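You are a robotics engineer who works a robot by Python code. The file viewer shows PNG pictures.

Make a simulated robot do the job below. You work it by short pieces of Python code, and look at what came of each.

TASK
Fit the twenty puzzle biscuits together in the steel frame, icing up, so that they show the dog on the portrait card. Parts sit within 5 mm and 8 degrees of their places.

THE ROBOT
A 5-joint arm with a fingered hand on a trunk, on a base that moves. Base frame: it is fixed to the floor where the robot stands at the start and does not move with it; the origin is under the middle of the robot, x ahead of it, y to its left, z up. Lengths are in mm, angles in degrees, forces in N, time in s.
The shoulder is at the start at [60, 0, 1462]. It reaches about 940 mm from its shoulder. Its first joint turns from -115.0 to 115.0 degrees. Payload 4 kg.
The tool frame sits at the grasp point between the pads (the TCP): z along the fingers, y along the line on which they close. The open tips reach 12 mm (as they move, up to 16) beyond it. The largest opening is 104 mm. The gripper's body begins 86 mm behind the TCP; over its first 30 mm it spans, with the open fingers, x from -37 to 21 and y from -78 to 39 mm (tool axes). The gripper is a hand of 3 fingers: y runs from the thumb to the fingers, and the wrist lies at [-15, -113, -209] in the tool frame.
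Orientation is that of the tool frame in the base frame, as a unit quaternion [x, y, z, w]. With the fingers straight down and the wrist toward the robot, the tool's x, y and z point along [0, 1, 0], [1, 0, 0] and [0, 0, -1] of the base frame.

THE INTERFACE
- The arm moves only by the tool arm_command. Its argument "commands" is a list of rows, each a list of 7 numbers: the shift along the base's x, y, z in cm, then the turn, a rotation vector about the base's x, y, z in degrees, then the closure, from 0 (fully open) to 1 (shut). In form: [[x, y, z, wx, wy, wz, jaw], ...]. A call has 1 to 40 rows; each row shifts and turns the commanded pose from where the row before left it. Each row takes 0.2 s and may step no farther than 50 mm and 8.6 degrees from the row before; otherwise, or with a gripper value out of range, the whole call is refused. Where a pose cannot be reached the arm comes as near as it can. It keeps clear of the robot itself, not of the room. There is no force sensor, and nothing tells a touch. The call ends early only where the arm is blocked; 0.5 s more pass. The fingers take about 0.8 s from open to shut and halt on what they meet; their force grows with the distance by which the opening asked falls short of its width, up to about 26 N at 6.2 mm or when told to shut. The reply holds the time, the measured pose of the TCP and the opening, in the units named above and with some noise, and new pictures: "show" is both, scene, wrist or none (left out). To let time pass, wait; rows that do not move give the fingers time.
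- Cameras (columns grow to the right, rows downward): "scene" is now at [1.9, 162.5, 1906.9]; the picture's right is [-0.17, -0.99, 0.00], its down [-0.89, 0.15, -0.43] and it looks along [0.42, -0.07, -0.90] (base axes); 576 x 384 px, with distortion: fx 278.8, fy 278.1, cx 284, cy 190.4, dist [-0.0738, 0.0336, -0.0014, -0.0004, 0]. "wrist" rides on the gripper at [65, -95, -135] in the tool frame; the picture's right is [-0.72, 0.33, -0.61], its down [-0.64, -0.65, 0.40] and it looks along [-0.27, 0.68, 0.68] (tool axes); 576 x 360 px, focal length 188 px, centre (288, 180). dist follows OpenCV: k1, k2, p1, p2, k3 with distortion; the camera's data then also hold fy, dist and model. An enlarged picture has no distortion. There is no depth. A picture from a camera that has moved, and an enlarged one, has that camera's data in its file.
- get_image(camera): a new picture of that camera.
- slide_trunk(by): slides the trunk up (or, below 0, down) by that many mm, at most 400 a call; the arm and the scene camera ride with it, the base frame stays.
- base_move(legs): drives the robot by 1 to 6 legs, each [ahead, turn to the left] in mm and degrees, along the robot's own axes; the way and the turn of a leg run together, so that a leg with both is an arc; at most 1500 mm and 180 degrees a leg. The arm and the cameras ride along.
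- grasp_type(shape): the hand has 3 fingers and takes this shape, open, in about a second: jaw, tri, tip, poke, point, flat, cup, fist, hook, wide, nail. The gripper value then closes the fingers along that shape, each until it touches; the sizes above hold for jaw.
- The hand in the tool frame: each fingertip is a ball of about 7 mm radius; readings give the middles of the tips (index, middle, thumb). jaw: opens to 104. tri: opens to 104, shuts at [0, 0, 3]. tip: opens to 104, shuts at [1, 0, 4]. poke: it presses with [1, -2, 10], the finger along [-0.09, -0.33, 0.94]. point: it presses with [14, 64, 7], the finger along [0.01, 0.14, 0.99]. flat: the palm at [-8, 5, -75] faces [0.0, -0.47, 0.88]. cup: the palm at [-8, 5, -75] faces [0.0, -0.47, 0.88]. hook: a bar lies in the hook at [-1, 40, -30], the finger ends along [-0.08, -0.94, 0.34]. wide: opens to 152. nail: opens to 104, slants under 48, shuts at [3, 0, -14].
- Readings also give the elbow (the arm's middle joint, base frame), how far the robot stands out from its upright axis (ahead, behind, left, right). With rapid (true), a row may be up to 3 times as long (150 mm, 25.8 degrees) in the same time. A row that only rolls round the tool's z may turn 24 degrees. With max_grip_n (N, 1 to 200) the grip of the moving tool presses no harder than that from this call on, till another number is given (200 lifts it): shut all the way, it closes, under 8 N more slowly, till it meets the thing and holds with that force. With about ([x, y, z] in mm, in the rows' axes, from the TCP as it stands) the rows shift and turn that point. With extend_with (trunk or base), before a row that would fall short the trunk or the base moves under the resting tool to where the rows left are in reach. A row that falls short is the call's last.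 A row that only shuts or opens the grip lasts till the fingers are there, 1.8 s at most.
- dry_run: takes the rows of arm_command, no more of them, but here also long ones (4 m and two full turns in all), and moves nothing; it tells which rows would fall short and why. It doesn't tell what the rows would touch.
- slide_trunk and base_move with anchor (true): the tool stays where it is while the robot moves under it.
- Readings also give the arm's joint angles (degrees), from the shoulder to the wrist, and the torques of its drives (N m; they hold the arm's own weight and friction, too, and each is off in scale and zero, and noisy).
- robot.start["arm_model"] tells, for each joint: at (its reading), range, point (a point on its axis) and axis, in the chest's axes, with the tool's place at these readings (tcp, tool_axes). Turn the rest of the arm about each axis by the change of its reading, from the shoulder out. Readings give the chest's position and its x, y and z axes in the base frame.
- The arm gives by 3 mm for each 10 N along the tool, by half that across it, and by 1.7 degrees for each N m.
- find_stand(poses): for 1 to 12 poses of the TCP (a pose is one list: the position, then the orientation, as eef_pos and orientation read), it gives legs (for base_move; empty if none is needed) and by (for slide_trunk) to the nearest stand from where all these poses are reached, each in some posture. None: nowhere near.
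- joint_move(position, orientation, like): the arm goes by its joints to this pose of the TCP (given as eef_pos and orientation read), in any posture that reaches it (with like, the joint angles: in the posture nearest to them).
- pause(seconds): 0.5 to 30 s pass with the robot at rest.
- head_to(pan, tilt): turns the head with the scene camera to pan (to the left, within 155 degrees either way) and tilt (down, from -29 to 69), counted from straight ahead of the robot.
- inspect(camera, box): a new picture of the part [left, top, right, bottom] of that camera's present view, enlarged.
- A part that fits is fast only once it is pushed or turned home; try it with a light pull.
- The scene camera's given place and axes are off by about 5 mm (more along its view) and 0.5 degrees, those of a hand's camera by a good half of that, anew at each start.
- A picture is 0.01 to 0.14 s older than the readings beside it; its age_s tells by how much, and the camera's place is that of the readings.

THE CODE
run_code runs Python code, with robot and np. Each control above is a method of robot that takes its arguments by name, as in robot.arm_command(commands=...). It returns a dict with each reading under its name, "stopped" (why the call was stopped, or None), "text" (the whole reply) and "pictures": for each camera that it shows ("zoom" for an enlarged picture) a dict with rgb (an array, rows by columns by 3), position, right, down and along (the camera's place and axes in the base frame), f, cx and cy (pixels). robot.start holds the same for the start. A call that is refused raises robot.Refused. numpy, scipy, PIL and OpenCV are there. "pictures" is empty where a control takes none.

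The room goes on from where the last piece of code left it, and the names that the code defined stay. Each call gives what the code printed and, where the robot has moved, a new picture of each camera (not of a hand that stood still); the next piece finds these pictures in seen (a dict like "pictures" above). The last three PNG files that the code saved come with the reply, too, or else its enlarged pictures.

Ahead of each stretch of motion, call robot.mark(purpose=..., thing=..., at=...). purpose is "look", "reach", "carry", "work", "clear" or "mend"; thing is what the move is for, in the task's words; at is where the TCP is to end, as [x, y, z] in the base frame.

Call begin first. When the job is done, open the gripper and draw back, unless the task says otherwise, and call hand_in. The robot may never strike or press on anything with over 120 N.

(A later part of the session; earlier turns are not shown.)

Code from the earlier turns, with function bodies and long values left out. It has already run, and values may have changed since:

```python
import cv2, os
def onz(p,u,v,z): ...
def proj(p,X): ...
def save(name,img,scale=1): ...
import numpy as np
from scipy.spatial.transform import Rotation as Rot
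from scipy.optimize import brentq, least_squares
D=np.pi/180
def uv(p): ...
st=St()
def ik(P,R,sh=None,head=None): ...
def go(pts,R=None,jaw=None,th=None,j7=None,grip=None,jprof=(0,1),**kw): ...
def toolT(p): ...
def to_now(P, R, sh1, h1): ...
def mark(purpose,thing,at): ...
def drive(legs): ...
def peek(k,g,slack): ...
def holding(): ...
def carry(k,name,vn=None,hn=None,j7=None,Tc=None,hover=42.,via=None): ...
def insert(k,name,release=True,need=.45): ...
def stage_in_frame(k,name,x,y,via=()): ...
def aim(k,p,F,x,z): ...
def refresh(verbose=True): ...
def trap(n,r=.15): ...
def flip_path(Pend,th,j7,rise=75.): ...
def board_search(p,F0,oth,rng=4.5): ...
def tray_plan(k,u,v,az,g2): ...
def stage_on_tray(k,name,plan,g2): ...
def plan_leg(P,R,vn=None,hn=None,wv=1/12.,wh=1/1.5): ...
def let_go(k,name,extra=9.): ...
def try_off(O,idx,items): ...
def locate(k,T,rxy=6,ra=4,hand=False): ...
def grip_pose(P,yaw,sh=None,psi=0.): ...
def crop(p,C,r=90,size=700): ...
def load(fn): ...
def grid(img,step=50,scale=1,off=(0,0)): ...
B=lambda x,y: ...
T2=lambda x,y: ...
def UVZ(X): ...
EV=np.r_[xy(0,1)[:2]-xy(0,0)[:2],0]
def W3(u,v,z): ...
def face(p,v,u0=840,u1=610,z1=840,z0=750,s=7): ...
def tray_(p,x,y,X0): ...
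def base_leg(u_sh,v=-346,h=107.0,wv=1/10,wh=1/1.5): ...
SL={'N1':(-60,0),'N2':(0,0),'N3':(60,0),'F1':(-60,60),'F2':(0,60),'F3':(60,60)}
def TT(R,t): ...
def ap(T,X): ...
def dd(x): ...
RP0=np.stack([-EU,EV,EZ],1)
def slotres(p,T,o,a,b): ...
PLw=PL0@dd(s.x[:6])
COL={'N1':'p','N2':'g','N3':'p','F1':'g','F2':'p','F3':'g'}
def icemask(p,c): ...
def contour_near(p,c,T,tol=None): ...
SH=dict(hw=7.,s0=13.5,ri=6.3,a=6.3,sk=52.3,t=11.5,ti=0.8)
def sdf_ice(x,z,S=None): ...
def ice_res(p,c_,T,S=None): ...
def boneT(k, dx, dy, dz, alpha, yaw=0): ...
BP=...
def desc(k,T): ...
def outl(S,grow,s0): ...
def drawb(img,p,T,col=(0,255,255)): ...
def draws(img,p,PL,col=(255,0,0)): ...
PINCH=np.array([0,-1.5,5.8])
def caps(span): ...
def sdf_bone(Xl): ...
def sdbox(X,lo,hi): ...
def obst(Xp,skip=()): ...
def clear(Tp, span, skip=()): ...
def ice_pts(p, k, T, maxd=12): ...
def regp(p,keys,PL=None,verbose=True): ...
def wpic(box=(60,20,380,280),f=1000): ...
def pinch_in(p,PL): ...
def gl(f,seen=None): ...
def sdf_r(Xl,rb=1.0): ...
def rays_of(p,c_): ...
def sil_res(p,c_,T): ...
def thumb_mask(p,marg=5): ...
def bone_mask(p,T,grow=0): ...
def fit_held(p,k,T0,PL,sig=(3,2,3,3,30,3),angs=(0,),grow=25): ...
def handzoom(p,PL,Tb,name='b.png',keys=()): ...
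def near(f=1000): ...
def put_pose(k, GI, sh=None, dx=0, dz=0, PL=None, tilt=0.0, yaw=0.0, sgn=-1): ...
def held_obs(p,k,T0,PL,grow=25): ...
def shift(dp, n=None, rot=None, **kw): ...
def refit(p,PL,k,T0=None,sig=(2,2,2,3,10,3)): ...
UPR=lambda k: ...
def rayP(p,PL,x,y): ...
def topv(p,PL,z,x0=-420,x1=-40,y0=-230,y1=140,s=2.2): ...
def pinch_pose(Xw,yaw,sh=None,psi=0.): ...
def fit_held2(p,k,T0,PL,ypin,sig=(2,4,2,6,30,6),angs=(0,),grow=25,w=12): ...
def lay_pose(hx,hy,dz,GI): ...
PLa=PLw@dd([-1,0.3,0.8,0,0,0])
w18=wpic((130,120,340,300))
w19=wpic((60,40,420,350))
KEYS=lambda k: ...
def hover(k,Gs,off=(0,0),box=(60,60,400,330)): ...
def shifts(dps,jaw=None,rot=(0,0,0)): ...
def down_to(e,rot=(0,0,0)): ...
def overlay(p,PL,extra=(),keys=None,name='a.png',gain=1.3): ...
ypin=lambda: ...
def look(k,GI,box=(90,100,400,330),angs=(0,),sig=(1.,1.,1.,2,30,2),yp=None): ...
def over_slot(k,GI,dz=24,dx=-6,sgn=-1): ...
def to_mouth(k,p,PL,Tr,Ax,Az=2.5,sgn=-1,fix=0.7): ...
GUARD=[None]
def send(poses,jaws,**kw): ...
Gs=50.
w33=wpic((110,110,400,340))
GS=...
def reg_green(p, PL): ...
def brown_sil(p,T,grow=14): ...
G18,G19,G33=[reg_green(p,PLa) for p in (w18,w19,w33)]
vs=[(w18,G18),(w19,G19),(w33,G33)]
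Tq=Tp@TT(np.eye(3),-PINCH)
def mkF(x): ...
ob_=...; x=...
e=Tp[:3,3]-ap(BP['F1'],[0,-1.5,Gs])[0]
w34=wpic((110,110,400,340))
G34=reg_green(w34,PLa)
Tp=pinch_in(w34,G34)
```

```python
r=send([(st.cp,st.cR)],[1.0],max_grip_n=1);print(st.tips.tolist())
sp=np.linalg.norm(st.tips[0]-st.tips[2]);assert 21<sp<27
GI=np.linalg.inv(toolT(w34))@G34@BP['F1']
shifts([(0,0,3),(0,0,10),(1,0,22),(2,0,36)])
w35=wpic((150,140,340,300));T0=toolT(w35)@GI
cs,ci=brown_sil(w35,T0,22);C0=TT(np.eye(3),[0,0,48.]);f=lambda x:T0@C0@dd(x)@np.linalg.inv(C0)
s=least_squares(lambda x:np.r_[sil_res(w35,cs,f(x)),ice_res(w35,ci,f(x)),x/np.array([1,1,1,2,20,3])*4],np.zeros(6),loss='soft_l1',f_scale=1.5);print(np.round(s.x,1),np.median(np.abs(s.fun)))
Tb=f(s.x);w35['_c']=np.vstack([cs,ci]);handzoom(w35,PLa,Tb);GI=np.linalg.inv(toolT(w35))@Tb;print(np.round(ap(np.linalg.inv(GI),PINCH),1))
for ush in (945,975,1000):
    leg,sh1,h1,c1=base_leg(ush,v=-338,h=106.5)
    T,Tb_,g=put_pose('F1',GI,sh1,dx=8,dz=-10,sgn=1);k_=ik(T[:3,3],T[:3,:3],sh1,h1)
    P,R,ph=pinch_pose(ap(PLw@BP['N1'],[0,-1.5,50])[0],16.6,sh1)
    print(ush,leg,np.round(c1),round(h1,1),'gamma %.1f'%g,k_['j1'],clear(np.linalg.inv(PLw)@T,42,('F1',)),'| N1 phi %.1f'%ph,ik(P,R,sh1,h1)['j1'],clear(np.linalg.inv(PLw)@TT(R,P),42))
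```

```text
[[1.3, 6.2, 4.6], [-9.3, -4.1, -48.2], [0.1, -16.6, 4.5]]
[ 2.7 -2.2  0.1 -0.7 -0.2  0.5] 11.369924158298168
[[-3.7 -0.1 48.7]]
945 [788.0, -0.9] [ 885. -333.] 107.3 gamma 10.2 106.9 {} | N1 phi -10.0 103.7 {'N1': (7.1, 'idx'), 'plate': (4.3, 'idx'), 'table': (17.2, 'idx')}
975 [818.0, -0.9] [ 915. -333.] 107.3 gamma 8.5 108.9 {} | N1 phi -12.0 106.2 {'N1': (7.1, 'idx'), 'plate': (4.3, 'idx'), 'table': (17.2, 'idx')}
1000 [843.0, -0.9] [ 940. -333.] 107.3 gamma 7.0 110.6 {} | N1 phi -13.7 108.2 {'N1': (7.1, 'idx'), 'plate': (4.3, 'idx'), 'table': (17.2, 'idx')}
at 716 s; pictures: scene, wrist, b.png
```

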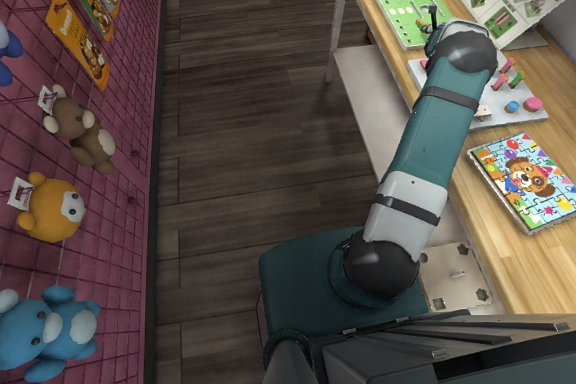

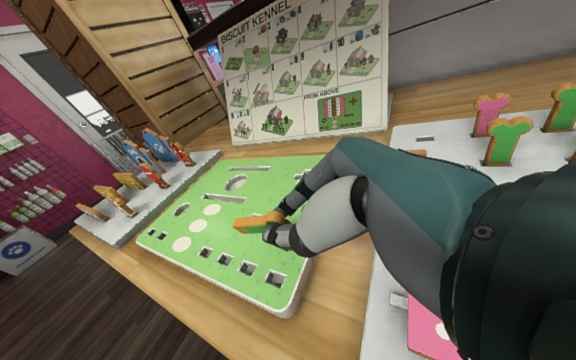

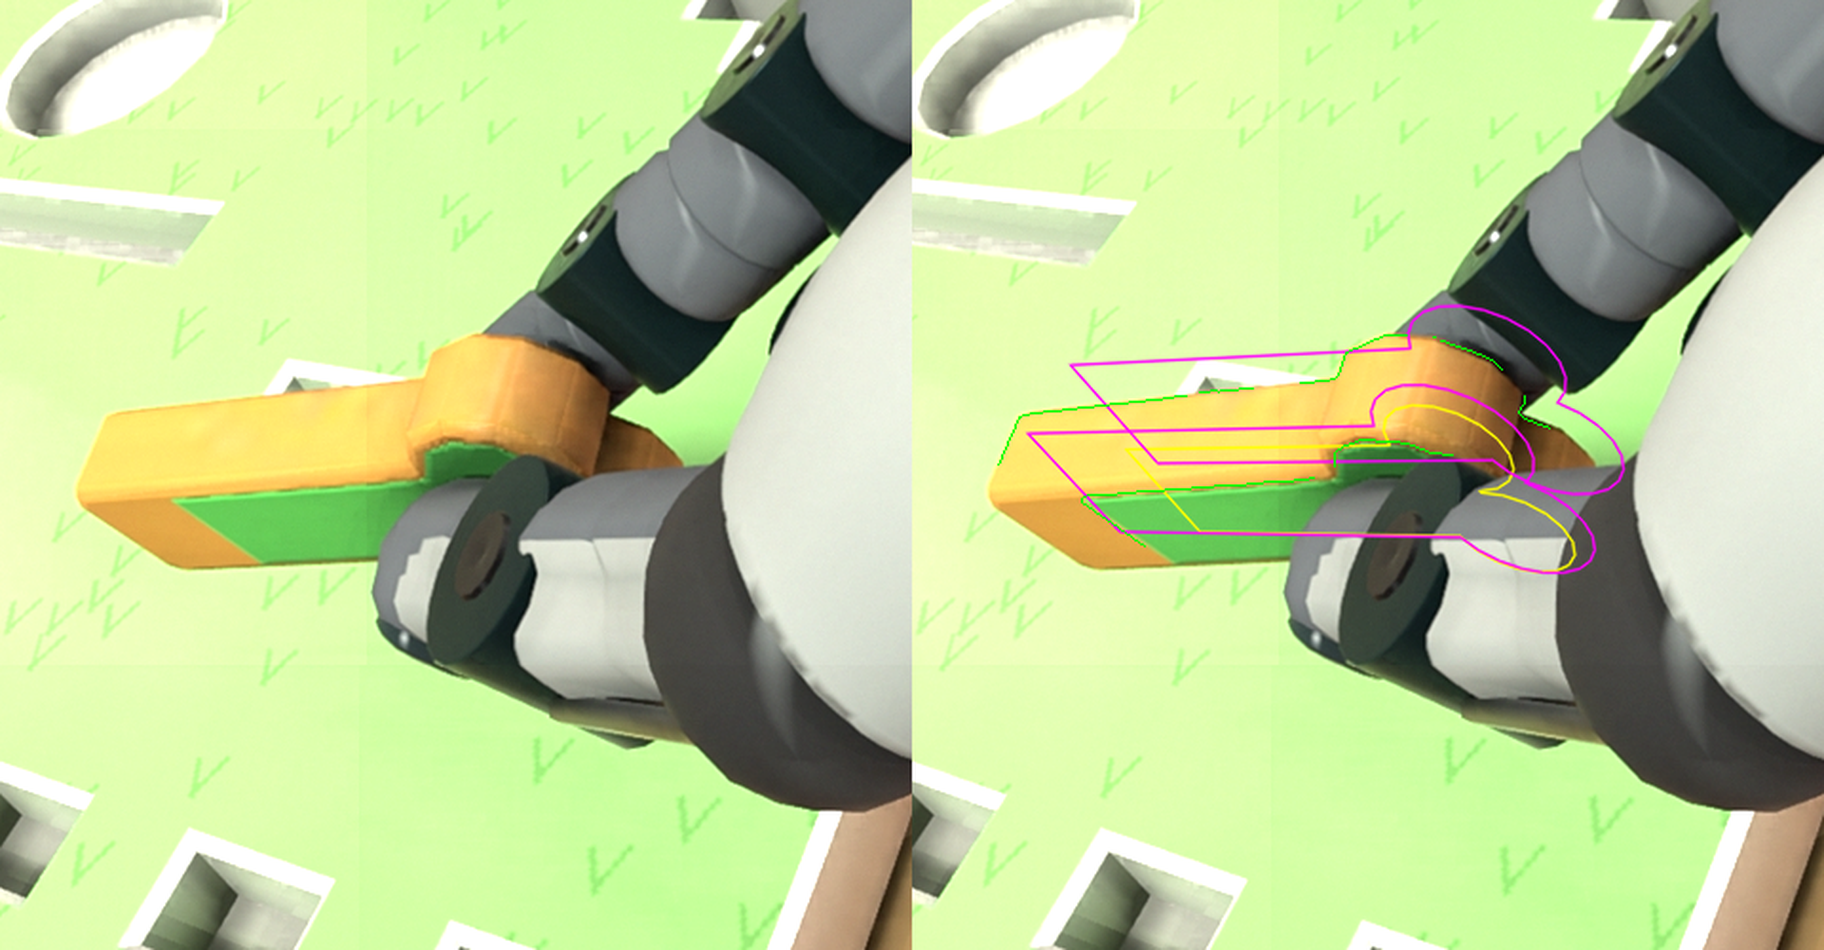

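```python
print(ypin())
best=None
for roll in (6,12,18):
    T0=toolT(w35)@np.linalg.inv(toolT(w34))@G34@BP['F1']@C0@dd([0,-5,0,0,0,roll])@np.linalg.inv(C0)
    for it,(gr,ls) in enumerate(((30,'soft_l1'),(14,'cauchy'))):
        im=cv2.GaussianBlur(w35['rgb'].astype(np.float32),(0,0),0.7)+2
        br=((im[...,0]/im[...,1]>1.1)&(im[...,0]/im[...,2]>1.7));ice=(im[...,1]/im[...,0]>1.55)&(im[...,1]/im[...,2]>1.55)&(bone_mask(w35,T0,gr)>0)
        def cont(m):
            m=cv2.morphologyEx(cv2.morphologyEx(m.astype(np.uint8),cv2.MORPH_CLOSE,np.ones((5,5))),cv2.MORPH_OPEN,np.ones((3,3)))&bone_mask(w35,T0,gr+6)
            c,_=cv2.findContours(m,cv2.RETR_EXTERNAL,cv2.CHAIN_APPROX_NONE);c=np.vstack([a[:,0] for a in c if cv2.contourArea(a)>100])
            return c[((1-thumb_mask(w35,4))&bone_mask(w35,T0,gr))[c[:,1],c[:,0]]>0].astype(float)
        cs,ci=cont(br|ice),cont(ice);f=lambda x:T0@C0@dd(x)@np.linalg.inv(C0);Xp=ap(toolT(w35),PINCH)
        s=least_squares(lambda x:np.r_[sil_res(w35,cs,f(x)),ice_res(w35,ci,f(x)),x/np.array([2,4,2,5,20,15])*2,np.full(25,ap(np.linalg.inv(f(x)),Xp)[0,1]-3.6)],np.zeros(6),loss=ls,f_scale=1.5);T0=f(s.x)
    G_=np.linalg.inv(toolT(w35))@T0;print(roll,round(s.cost,1),np.median(np.abs(s.fun)),np.round(ap(np.linalg.inv(G_),PINCH),1),'closing line in bone',np.round(G_[1,:3],3))
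    if best is None or s.cost<best[0]: best=(s.cost,T0,cs,ci)
Tb=best[1];w35['_c']=np.vstack(best[2:]);handzoom(w35,PLa,Tb);GI=np.linalg.inv(toolT(w35))@Tb
for ush in (945,975,1000):
    leg,sh1,h1,c1=base_leg(ush,v=-338,h=106.5)
    T,Tb_,g=put_pose('F1',GI,sh1,dx=8,dz=-10,sgn=1);k_=ik(T[:3,3],T[:3,:3],sh1,h1)
    print(ush,leg,'gamma %.1f'%g,k_,clear(np.linalg.inv(PLw)@T,42,('F1',)))
```

```text
4.45
6 337.8 0.46831367391636736 [[-1.5  3.  51.5]] closing line in bone [0.195 0.98  0.049]
12 339.7 0.4689608984386764 [[-1.5  3.1 51.5]] closing line in bone [0.195 0.98  0.049]
18 337.5 0.46516763971663433 [[-1.6  3.  51.5]] closing line in bone [0.195 0.98  0.049]
945 [788.0, -0.9] gamma 15.8 {'j1': np.float64(108.1), 'j2': np.float64(48.9), 'j4': np.float64(65.8), 'j6': np.float64(28.5), 'j7': np.float64(-8.5), 'd': 586, 'err': np.float64(0.0)} {}
975 [818.0, -0.9] gamma 14.2 {'j1': np.float64(110.2), 'j2': np.float64(50.2), 'j4': np.float64(63.6), 'j6': np.float64(28.9), 'j7': np.float64(-11.1), 'd': 593, 'err': np.float64(-0.0)} {}
1000 [843.0, -0.9] gamma 12.8 {'j1': np.float64(111.8), 'j2': np.float64(51.5), 'j4': np.float64(61.4), 'j6': np.float64(29.2), 'j7': np.float64(-13.2), 'd': 600, 'err': np.float64(-0.0)} {}
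at 716 s; pictures: b.png
```

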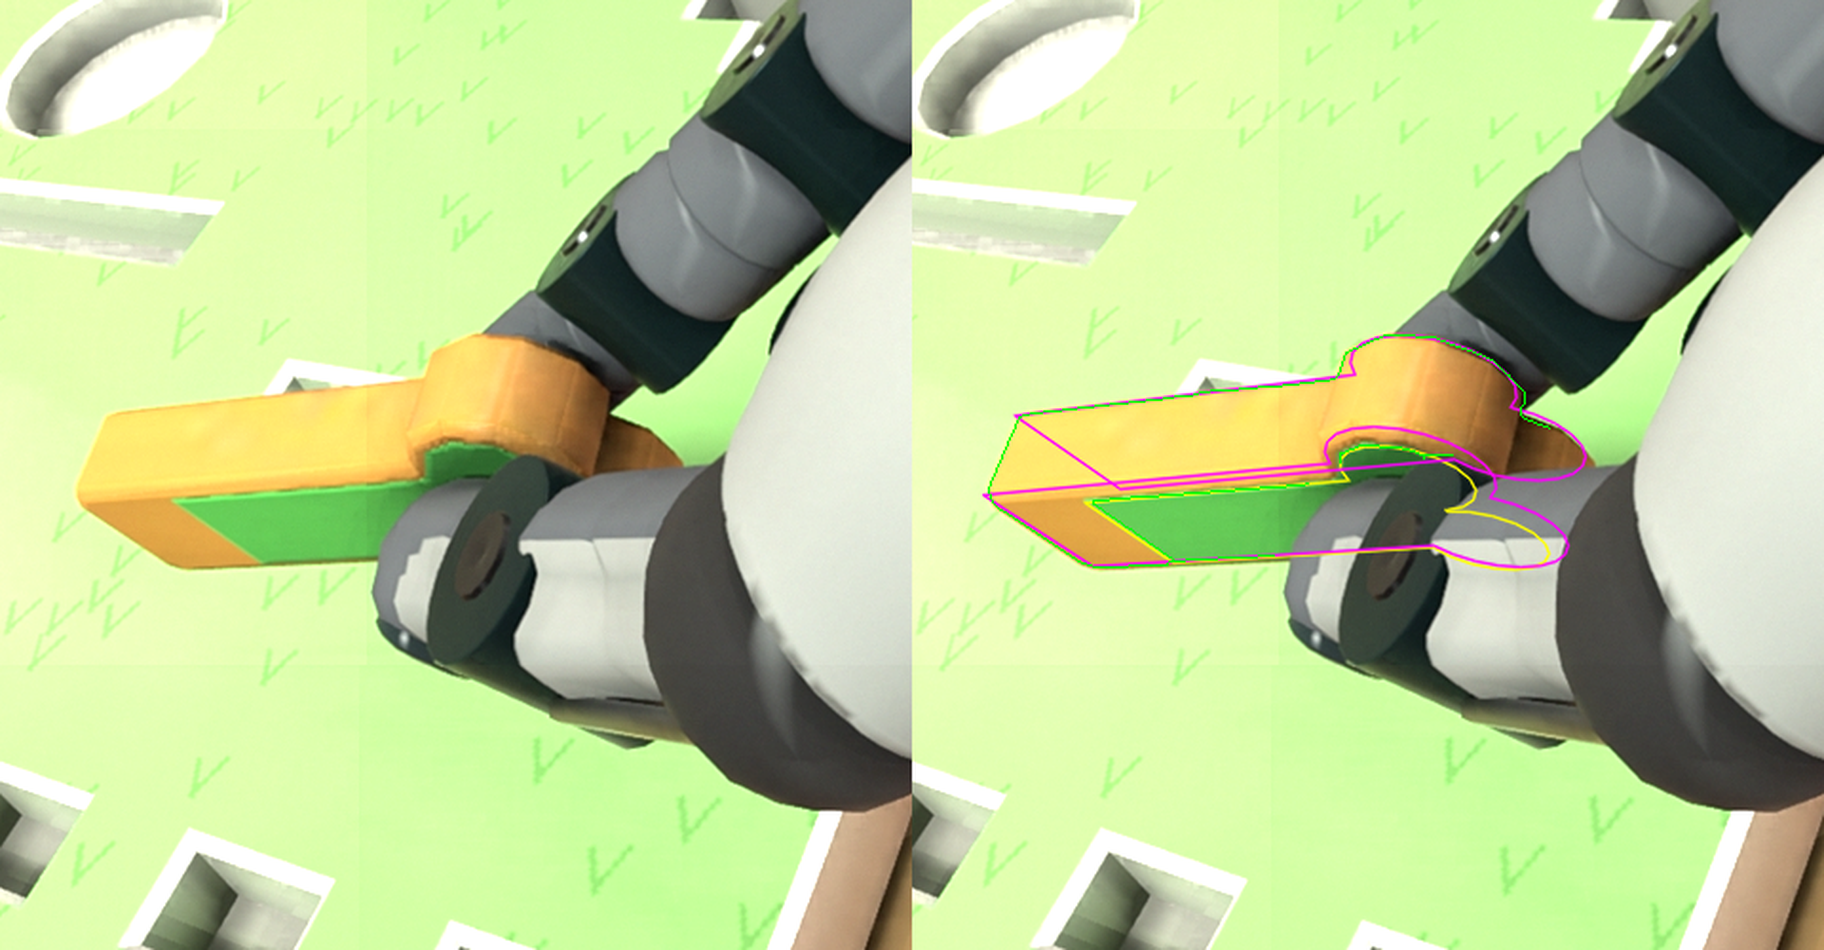

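```python
leg,sh1,h1,c1=base_leg(952,v=-338,h=106.3)
T,Tb_,g=put_pose('F1',GI,sh1,dx=8,dz=-10,sgn=1)
mark('mend','far-left bone biscuit',T[:3,3])
T,Tb_,g=put_pose('F1',GI,sh1,dx=8,dz=90,sgn=1)
Pn,Rn=to_now(T[:3,3]-EV*30,T[:3,:3],sh1,h1)[:2];print(UVZ(Pn))
Rn,_=grip_pose(Pn,np.degrees(np.arctan2(Rn[1,1],Rn[0,1])))
del BP['F1'];GUARD[0]=20
go([st.cp+[0,0,70]+RP0@[25,-5,0],W3(600,140,920),W3(200,190,920),Pn],R=Rn,vmax=42.)
GUARD[0]=None;assert st.p[2]>900
drive([leg]);print(uv(st.sh),st.head,UVZ(st.p),st.tips.tolist())
KEYS=lambda k:[j for j in BP if j!=k]
T=over_slot('F1',GI,dz=24,dx=8.5,sgn=1);assert ik(T[:3,3],T[:3,:3])['j1']<111.4
P=T[:3,3]
go([P+[0,0,45]-EV*2,P+[0,0,20],P],R=T[:3,:3],vmax=25.)
w36,PL36,Tr=look('F1',GI,box=(90,90,400,340),angs=(0,-6))
```

```text
[-47.42518612 302.73796506 912.92983268]
least clearance (99,)
drive ([[795.0, -1.0]], 784.0, 0.4, 0.16) base uv [ 880. -341.] head 108.3 
[ 940.47226977 -341.47021956] 108.32442679100376 [738.40152527 294.5677105  913.5       ] [[0.6, 5.3, 4.3], [-9.7, -3.8, -48.9], [-0.2, -16.1, 2.5]]
gamma 16.197301013148376 {'j1': np.float64(108.7), 'j2': np.float64(47.9), 'j4': np.float64(61.9), 'j6': np.float64(33.6), 'j7': np.float64(-7.9), 'd': 599, 'err': np.float64(0.0)} [735.38876094 327.54800464 846.87876931]
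plate shift [ 1.43  0.97 -1.25  0.11  0.05  0.13] {'N1': 217, 'N3': 243, 'F2': 206, 'F3': 243} med 0.33
held fit 420 223 [-1.5 -0.1  3.  -2.6  0.8 -1.6] med 0.96 pinch in bone [-0.1  3.1 48.7]
F1 foot [-2.8 -2.9 27.5] head [13.6 -1.7 76.8] incl 18.3 normal yaw -3.0 tilt -2.4
corners [[-10.9, -2.3, 30.1], [5.2, -3.4, 24.8]] pinch [12.5  1.3 73.6]
at 729 s; pictures: scene, wrist, b.png, a.png
```

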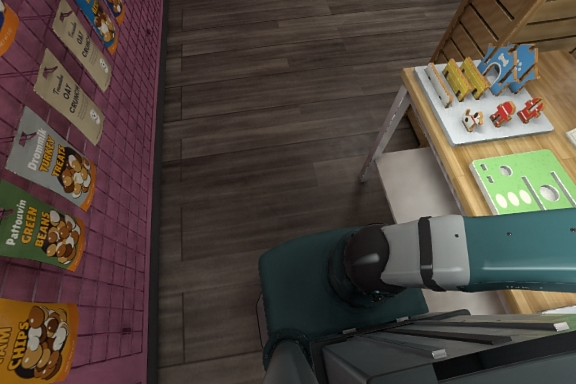

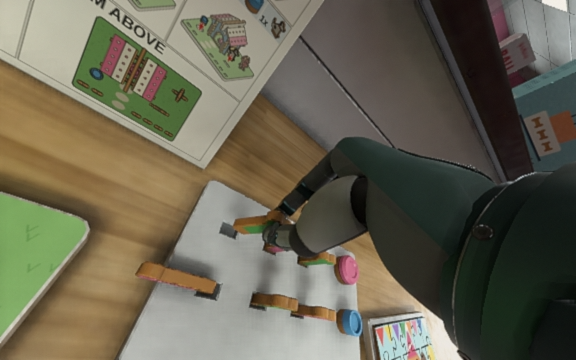

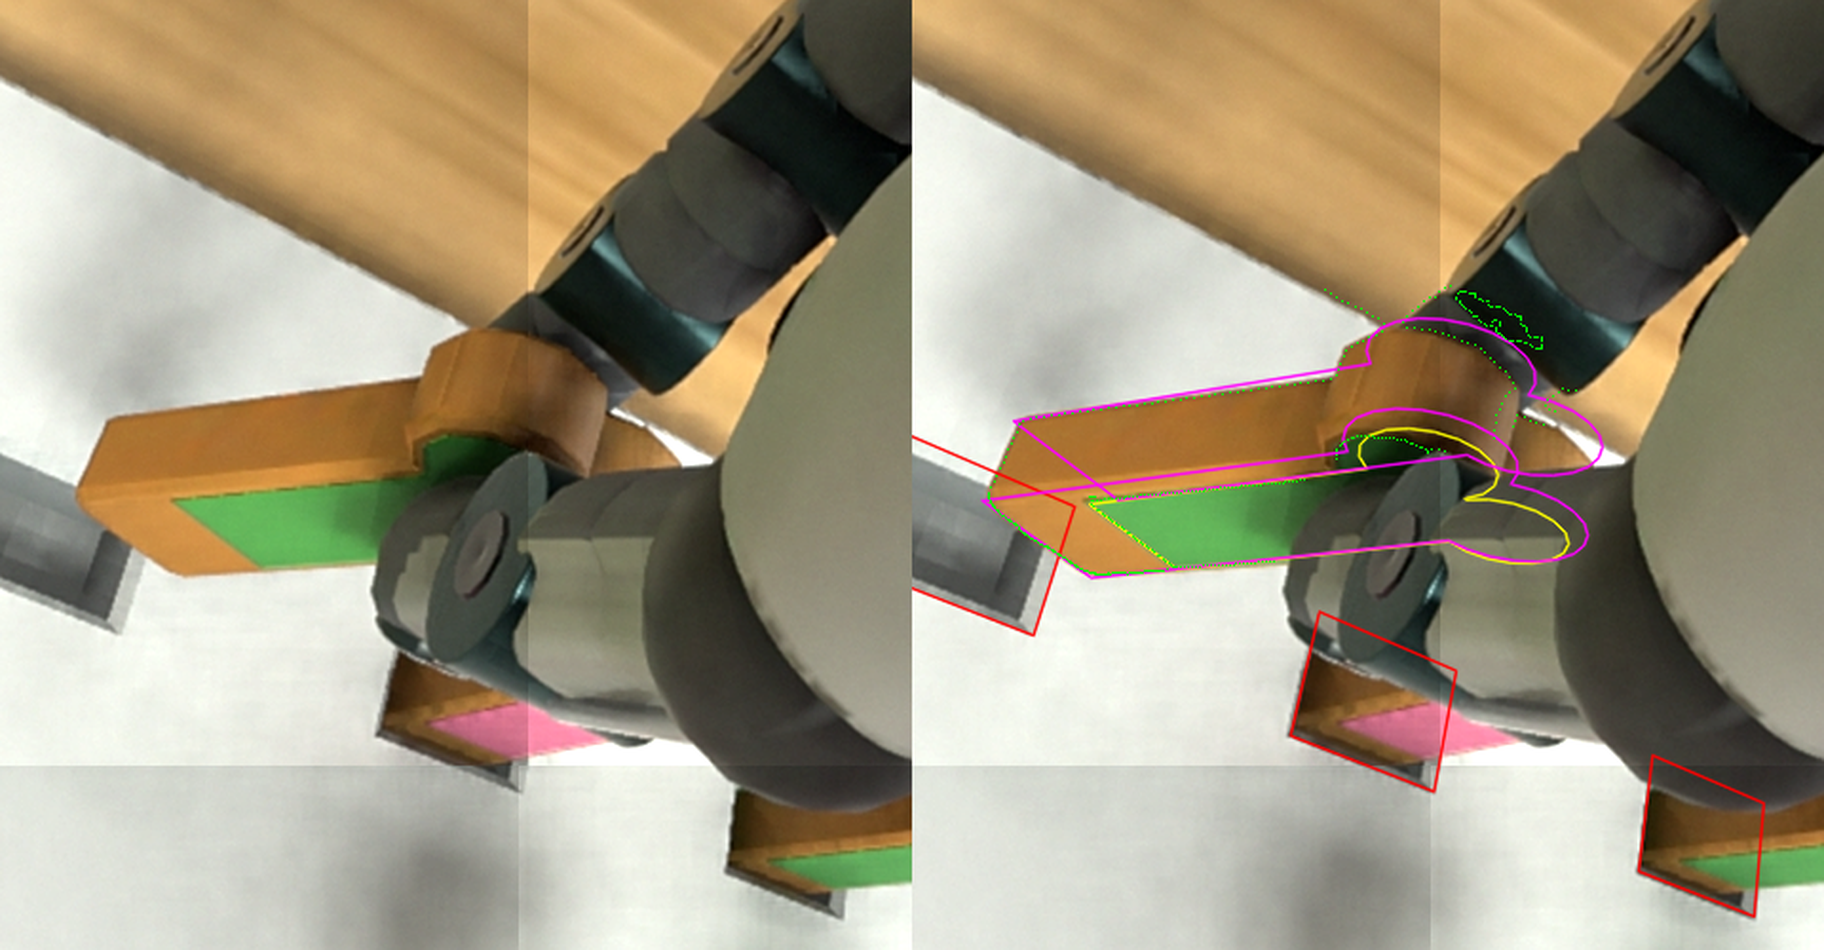

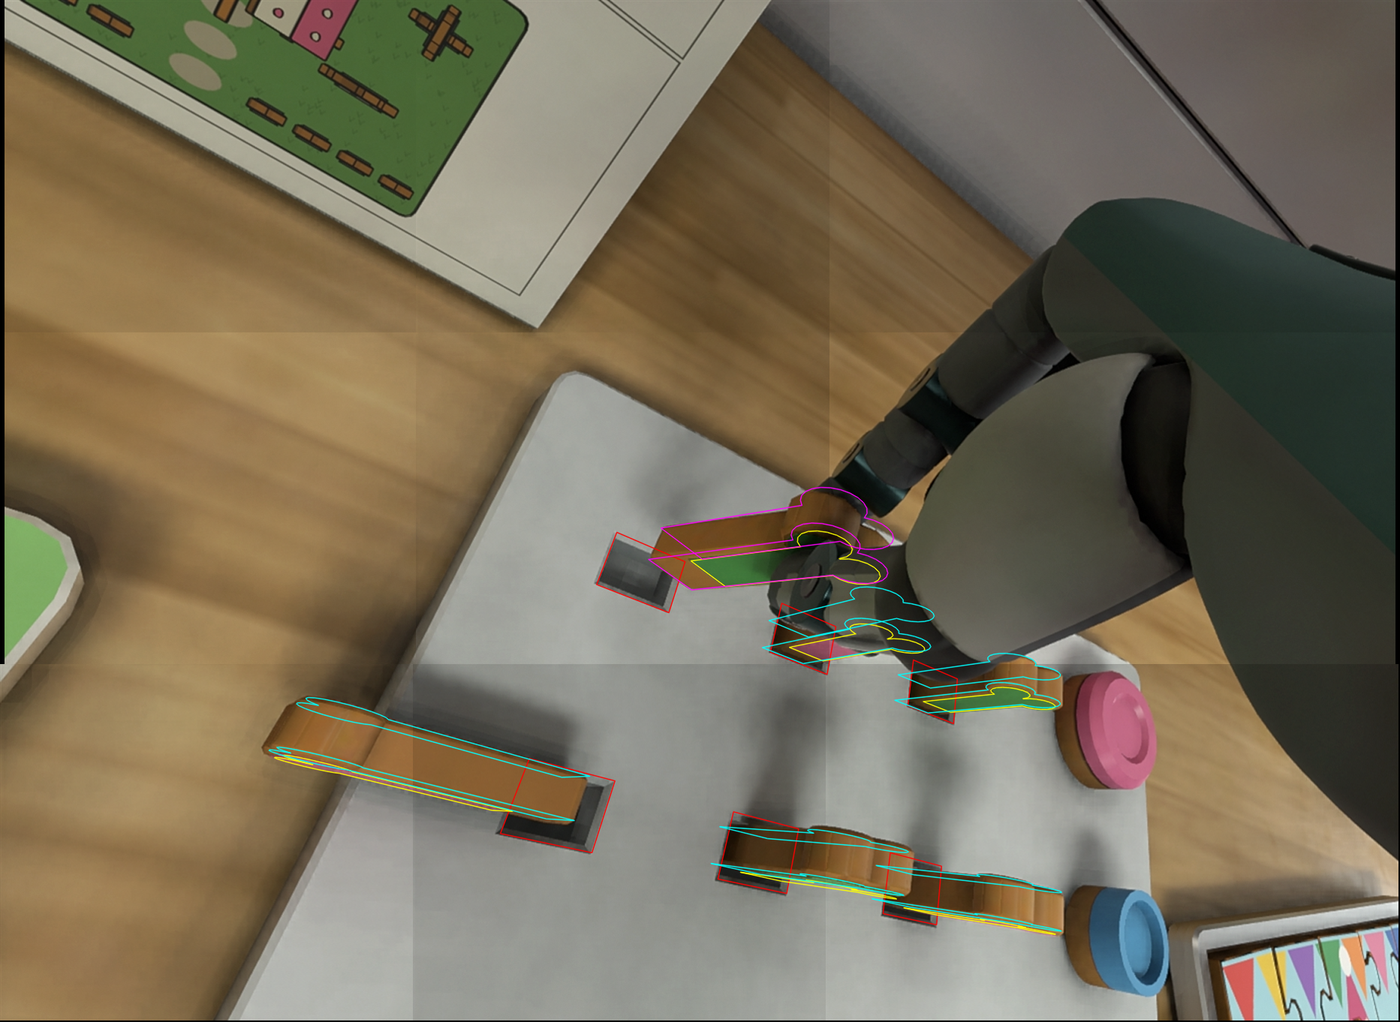

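```python
def held_obs(p,k,T0,PL,grow=9):
    im=cv2.GaussianBlur(p['rgb'].astype(np.float32),(0,0),0.7)+2
    brown=((im[...,0]/im[...,2]>1.6)&(im[...,0]/im[...,1]>1.15)&(im[...,1]/im[...,2]>1.05))
    o=outl(SH,0,SH['s0']);q=proj(p,ap(T0,np.c_[o[:,0],np.full(len(o),-5.5),o[:,1]]));fr=np.zeros(im.shape[:2],np.uint8);cv2.fillPoly(fr,[np.round(q).astype(np.int32)],1)
    ice=icemask(p,COL[k])&(cv2.dilate(fr,np.ones((2*grow+7,2*grow+7)))>0)
    bad=thumb_mask(p,5)
    for j in BP:
        if j!=k: bad|=bone_mask(p,PL@BP[j],5)&(1-cv2.erode(bone_mask(p,T0),np.ones((2*grow,2*grow))))
    roi=bone_mask(p,T0,grow)&(1-bad);H,W=roi.shape
    def cont(m,chk):
        m=cv2.morphologyEx(cv2.morphologyEx(m.astype(np.uint8),cv2.MORPH_CLOSE,np.ones((5,5))),cv2.MORPH_OPEN,np.ones((3,3)))&bone_mask(p,T0,grow+6)
        cs,_=cv2.findContours(cv2.resize(m,None,fx=2,fy=2,interpolation=cv2.INTER_NEAREST),cv2.RETR_EXTERNAL,cv2.CHAIN_APPROX_NONE)
        cs=[c[:,0] for c in cs if cv2.contourArea(c)>300]
        if not cs: return np.zeros((0,2))
        c_=(np.vstack(cs)+.5)/2-.5;ii=np.clip(np.round(c_).astype(int),0,[W-1,H-1]);c_=c_[roi[ii[:,1],ii[:,0]]>0]
        c_=c_[np.abs(chk(c_))<grow]
        Xh=ap(np.linalg.inv(PL),p['position'])[0]
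        return c_[::max(1,len(c_)//250)]
    cs,ci=cont(brown|ice,lambda c:sil_res(p,c,T0)),cont(ice,lambda c:ice_res(p,c,T0))
    # leave out the part of the foot that is down in the slot (shadow edges there)
    Tr=np.linalg.inv(PL)@T0;Ti=np.linalg.inv(T0);o=ap(Ti,p['position'])[0];d=rays_of(p,cs)@Ti[:3,:3].T;X=ap(Tr,o+d*((-5-o[1])/d[:,1])[:,None])
    return cs[X[:,2]>-1.5],ci
def look(k,GI,box=(90,100,400,330),angs=(0,),sig=(1.,1.,1.,2,30,2),yp=None,p=None,PL=None,name='b.png'):
    keys=KEYS(k)
    if p is None: p=wpic(box);PL=regp(p,keys)
    if yp is None: yp=ap(np.linalg.inv(GI),PINCH)[0,1]
    best=None
    for a in angs:
        Tb=toolT(p)@GI@C0@dd([0,0,0,0,a,0])@np.linalg.inv(C0)
        for gr in (14,7): Tb=fit_held2(p,k,Tb,PL,yp,sig=sig,grow=gr)
        n=len(p['_c'])
        if best is None or n>best[0]: best=(n,Tb,p['_c'])
    Tb=best[1];p['_c']=best[2];Tr=np.linalg.inv(PL)@Tb;desc(k,Tr)
    c=ap(Tr,[[-8.5,0,0],[8.5,0,0]])-np.r_[SL[k],0];pin=pinch_in(p,PL)[:3,3]-np.r_[SL[k],0]
    print('corners',np.round(c,1).tolist(),'pinch',np.round(pin,1))
    im=np.clip(p['rgb'].astype(float)*1.5,0,255).astype(np.uint8);raw=im.copy();draws(im,p,PL);drawb(im,p,Tb,(255,0,255))
    for c in p['_c']: im[int(round(c[1])),int(round(c[0]))]=(0,255,0)
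    q=proj(p,ap(Tb,[0,0,24]))[0].astype(int);sl_=np.s_[max(0,q[1]-230):q[1]+230,max(0,q[0]-240):q[0]+240]
    save(name,np.hstack([raw[sl_],im[sl_]]),1.9);overlay(p,PL,[Tb],keys,gain=1.1)
    return p,PL,Tr
w36,PL36,Tr=look('F1',GI,p=w36,PL=PL36)
```

```text
held fit 288 302 [-0.1 -0.   0.  -0.4 -0.9 -3.2] med 0.58 pinch in bone [-1.6  2.9 51.5]
held fit 285 302 [-0. -0.  0.  0. -0. -0.] med 0.57 pinch in bone [-1.5  3.  51.5]
F1 foot [-1.  -1.1 23.8] head [13.9 -1.8 73.6] incl 16.6 normal yaw -5.3 tilt -0.8
corners [[-9.1, -0.3, 26.2], [7.1, -1.9, 21.4]] pinch [12.5  1.3 73.6]
at 729 s; pictures: b.png, a.png
```

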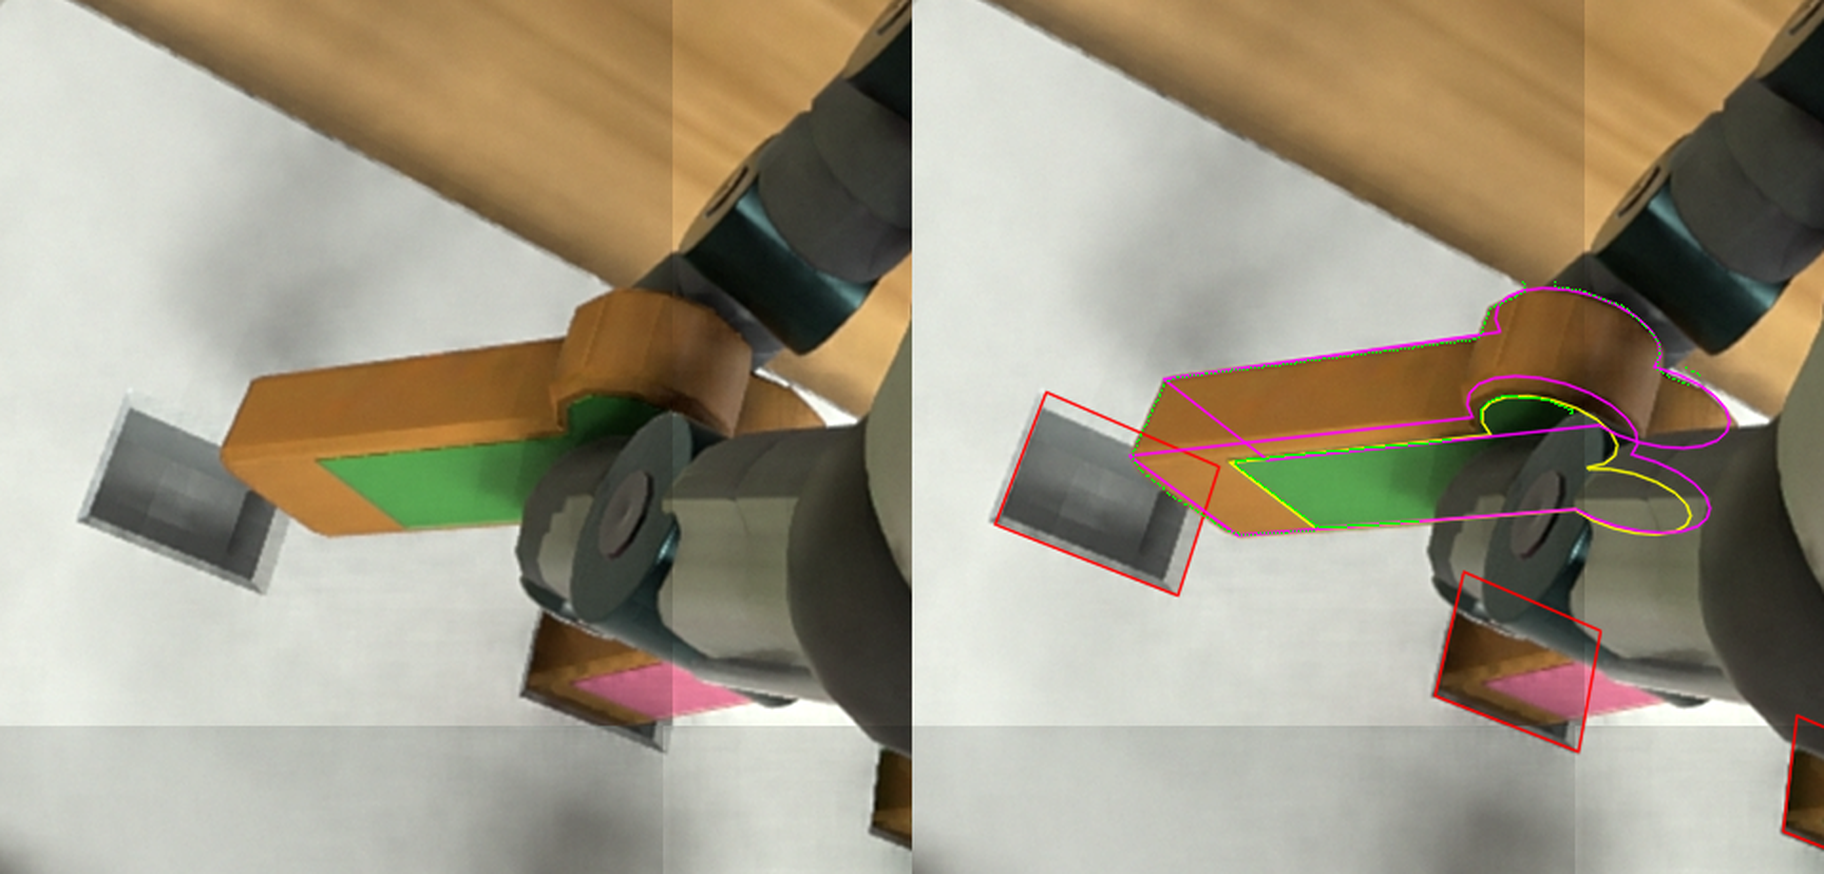

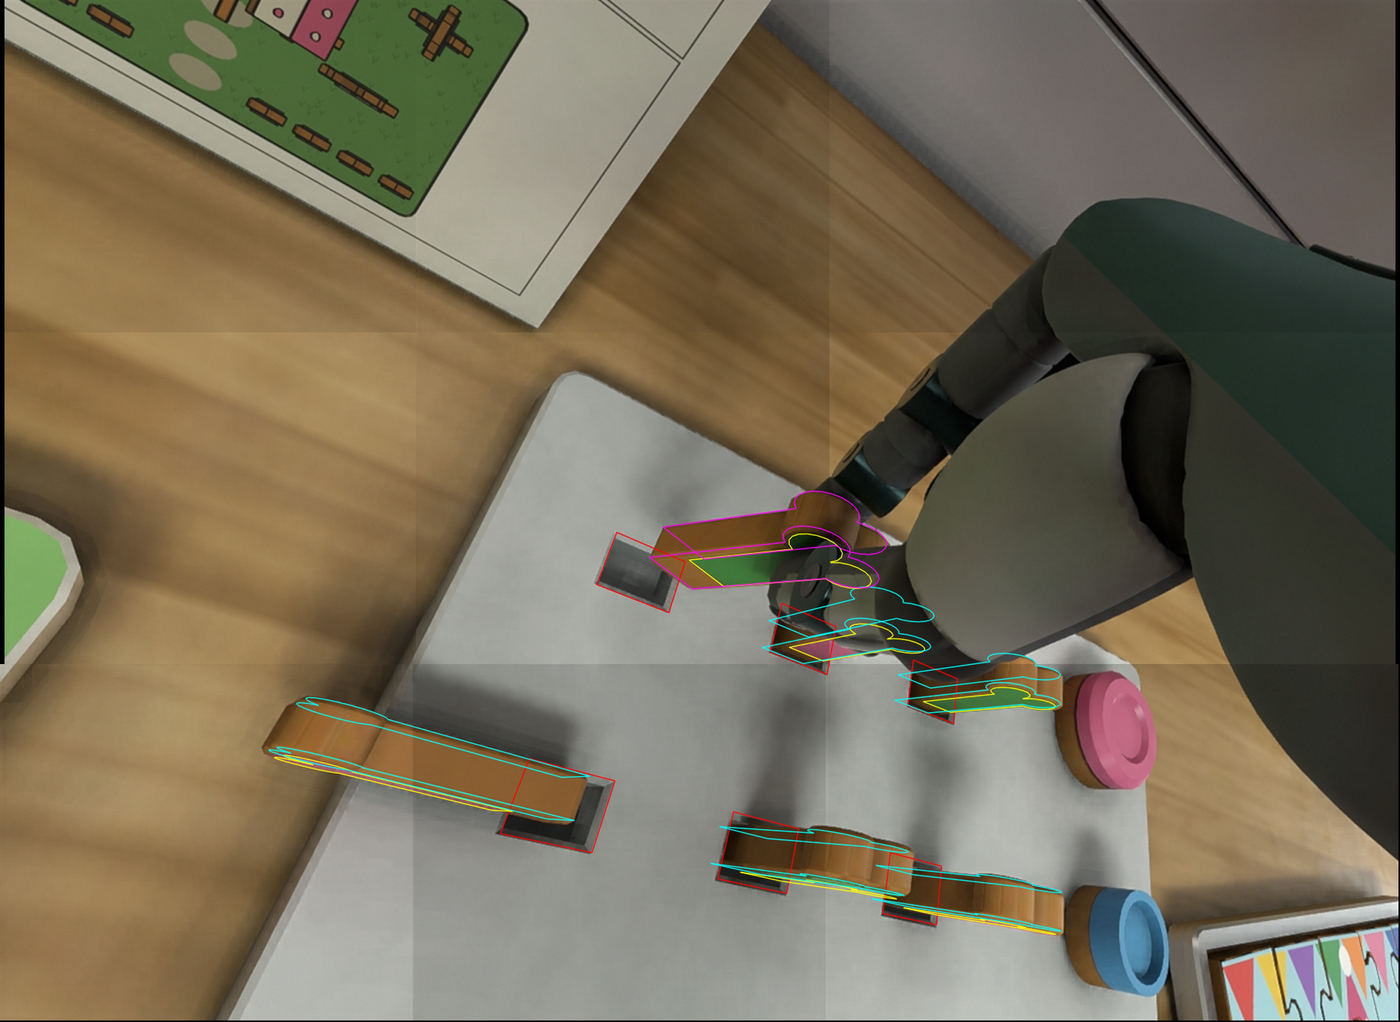

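```python
def to_mouth(k,p,PL,Tr,Ax,Az=3.,sgn=-1,over=1.15):
    GI_=np.linalg.inv(toolT(p))@PL@Tr
    T,Tb_,g=put_pose(k,GI_,None,dx=Ax,dz=Az,PL=PL,sgn=sgn);Tn=toolT(p)
    rv=Rot.from_matrix(T[:3,:3]@Tn[:3,:3].T).as_rotvec();dp=RP0.T@(ap(T,PINCH)[0]-ap(Tn,PINCH)[0]);print('gamma',round(g,1),'move',np.round(dp,1),'turn',np.round(RP0.T@rv/D,1))
    down_to(-dp,rot=RP0.T@rv/D*[1,1,over])
    return GI_
GI=to_mouth('F1',w36,PL36,Tr,8.2,4.,1)
w37,PL37,Tr=look('F1',GI,box=(90,90,400,340))
```

```text
gamma 12.6 move [ -2.9   1.6 -17.1] turn [ 0.6 -4.   5.3]
plate shift [ 0.45  1.16 -1.52  0.31 -0.69  0.03] {'N1': 222, 'N2': 232, 'N3': 285, 'F2': 270, 'F3': 289} med 0.49
held fit 289 305 [-0.  -0.   0.  -0.1  0.3 -0.1] med 0.51 pinch in bone [-1.5  3.  51.5]
held fit 281 305 [ 0.  0. -0.  0. -0. -0.] med 0.50 pinch in bone [-1.5  3.  51.5]
F1 foot [-0.3  0.5  7.8] head [11.3  0.8 58.5] incl 13.0 normal yaw 0.6 tilt -0.2
corners [[-8.6, 0.4, 9.7], [8.0, 0.5, 5.9]] pinch [ 9.7  3.7 58.3]
at 731 s; pictures: scene, wrist, b.png, a.png
```

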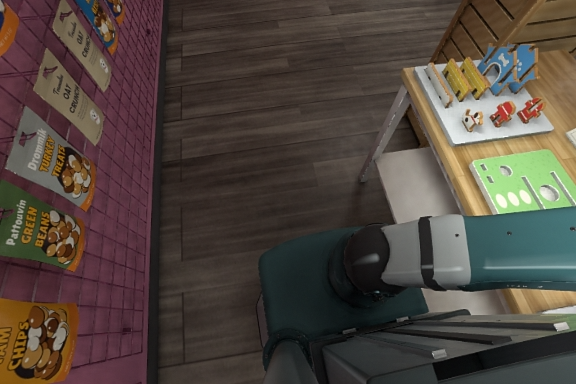

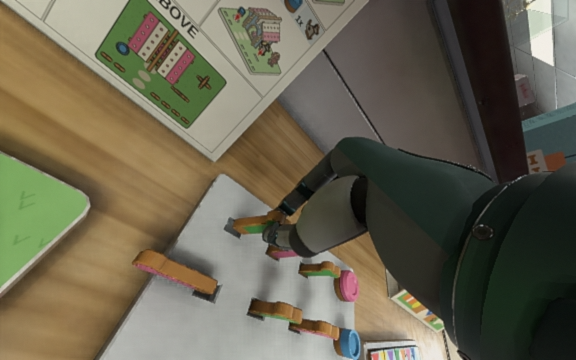

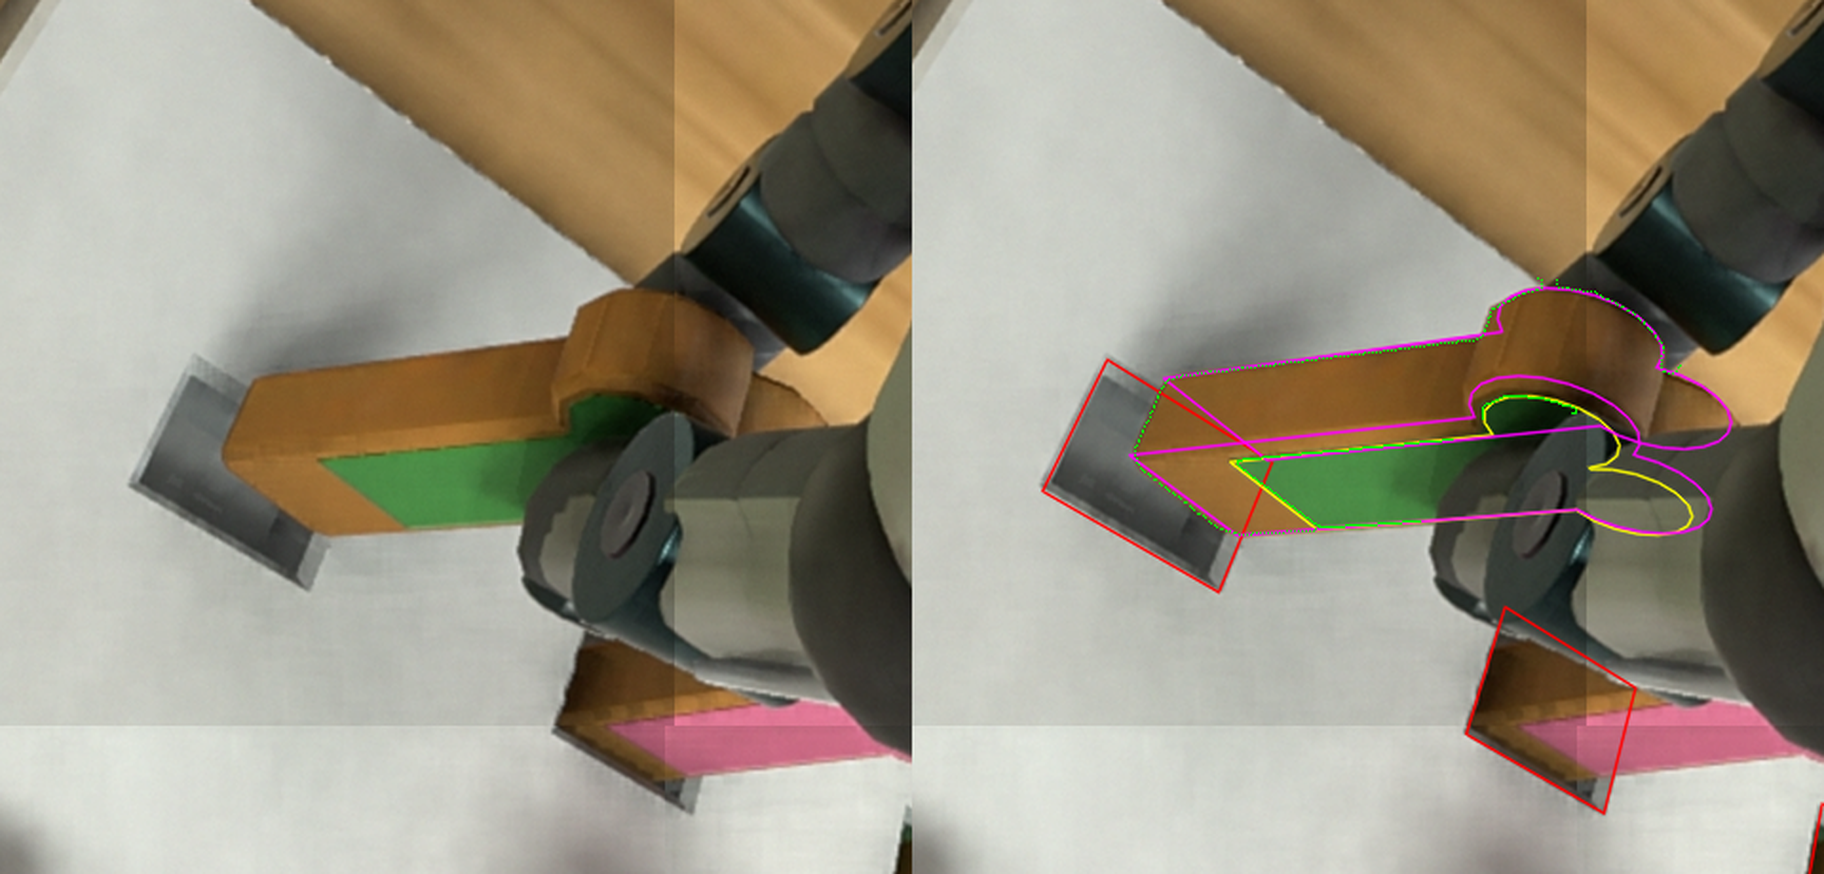

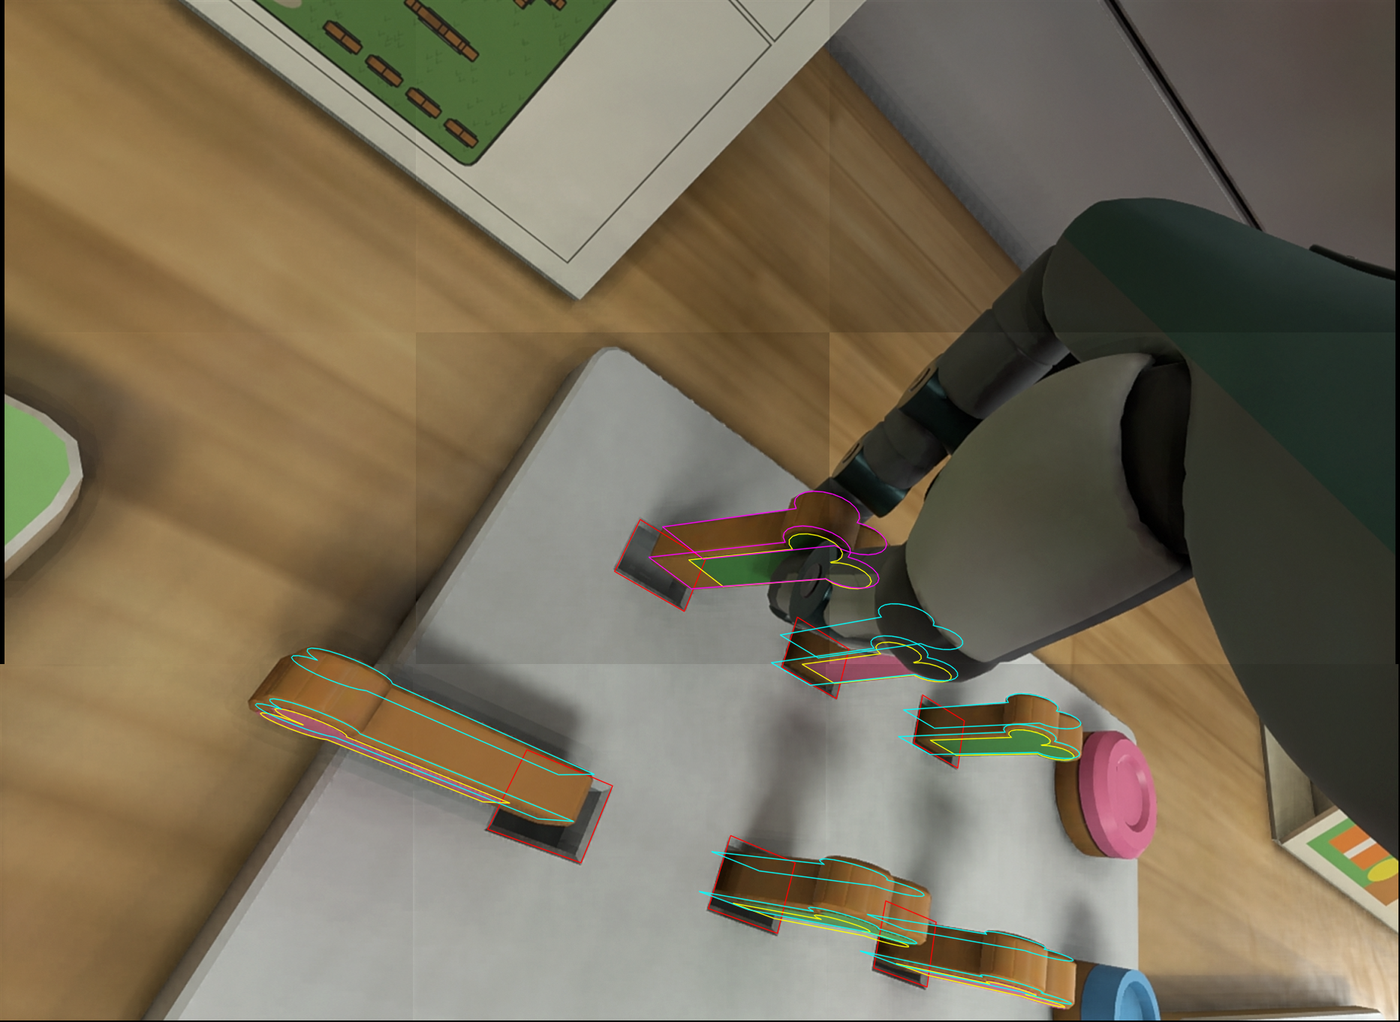

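```python
GI=np.linalg.inv(toolT(w37))@PL37@Tr
shifts([(0,-.4,-3),(0,-.6,-7),(0,-.6,-10.5),(-.3,-.6,-13.2),(-.7,-.6,-14.8)])
w38,PL38,Tr=look('F1',GI,box=(90,90,400,340));print(st.tips.tolist())
```

```text
plate shift [ 0.24  0.79 -0.23  0.33 -0.13  0.05] {'N1': 234, 'N2': 261, 'N3': 299, 'F2': 230, 'F3': 216} med 0.58
held fit 227 308 [-0.  -0.1  0.1  0.5 -0.5 -0.5] med 0.35 pinch in bone [-1.5  3.1 51.3]
held fit 225 308 [-0. -0.  0.  0. -0. -0.] med 0.35 pinch in bone [-1.5  3.2 51.3]
F1 foot [-0.8  1.  -7.6] head [10.1  0.8 43.3] incl 12.1 normal yaw 0.0 tilt 0.2
corners [[-9.1, 1.0, -5.8], [7.5, 1.0, -9.3]] pinch [ 8.5  4.  42.9]
[[0.6, 5.3, 4.3], [-9.7, -3.8, -48.9], [-0.2, -16.1, 2.5]]
at 732 s; pictures: scene, wrist, b.png, a.png
```

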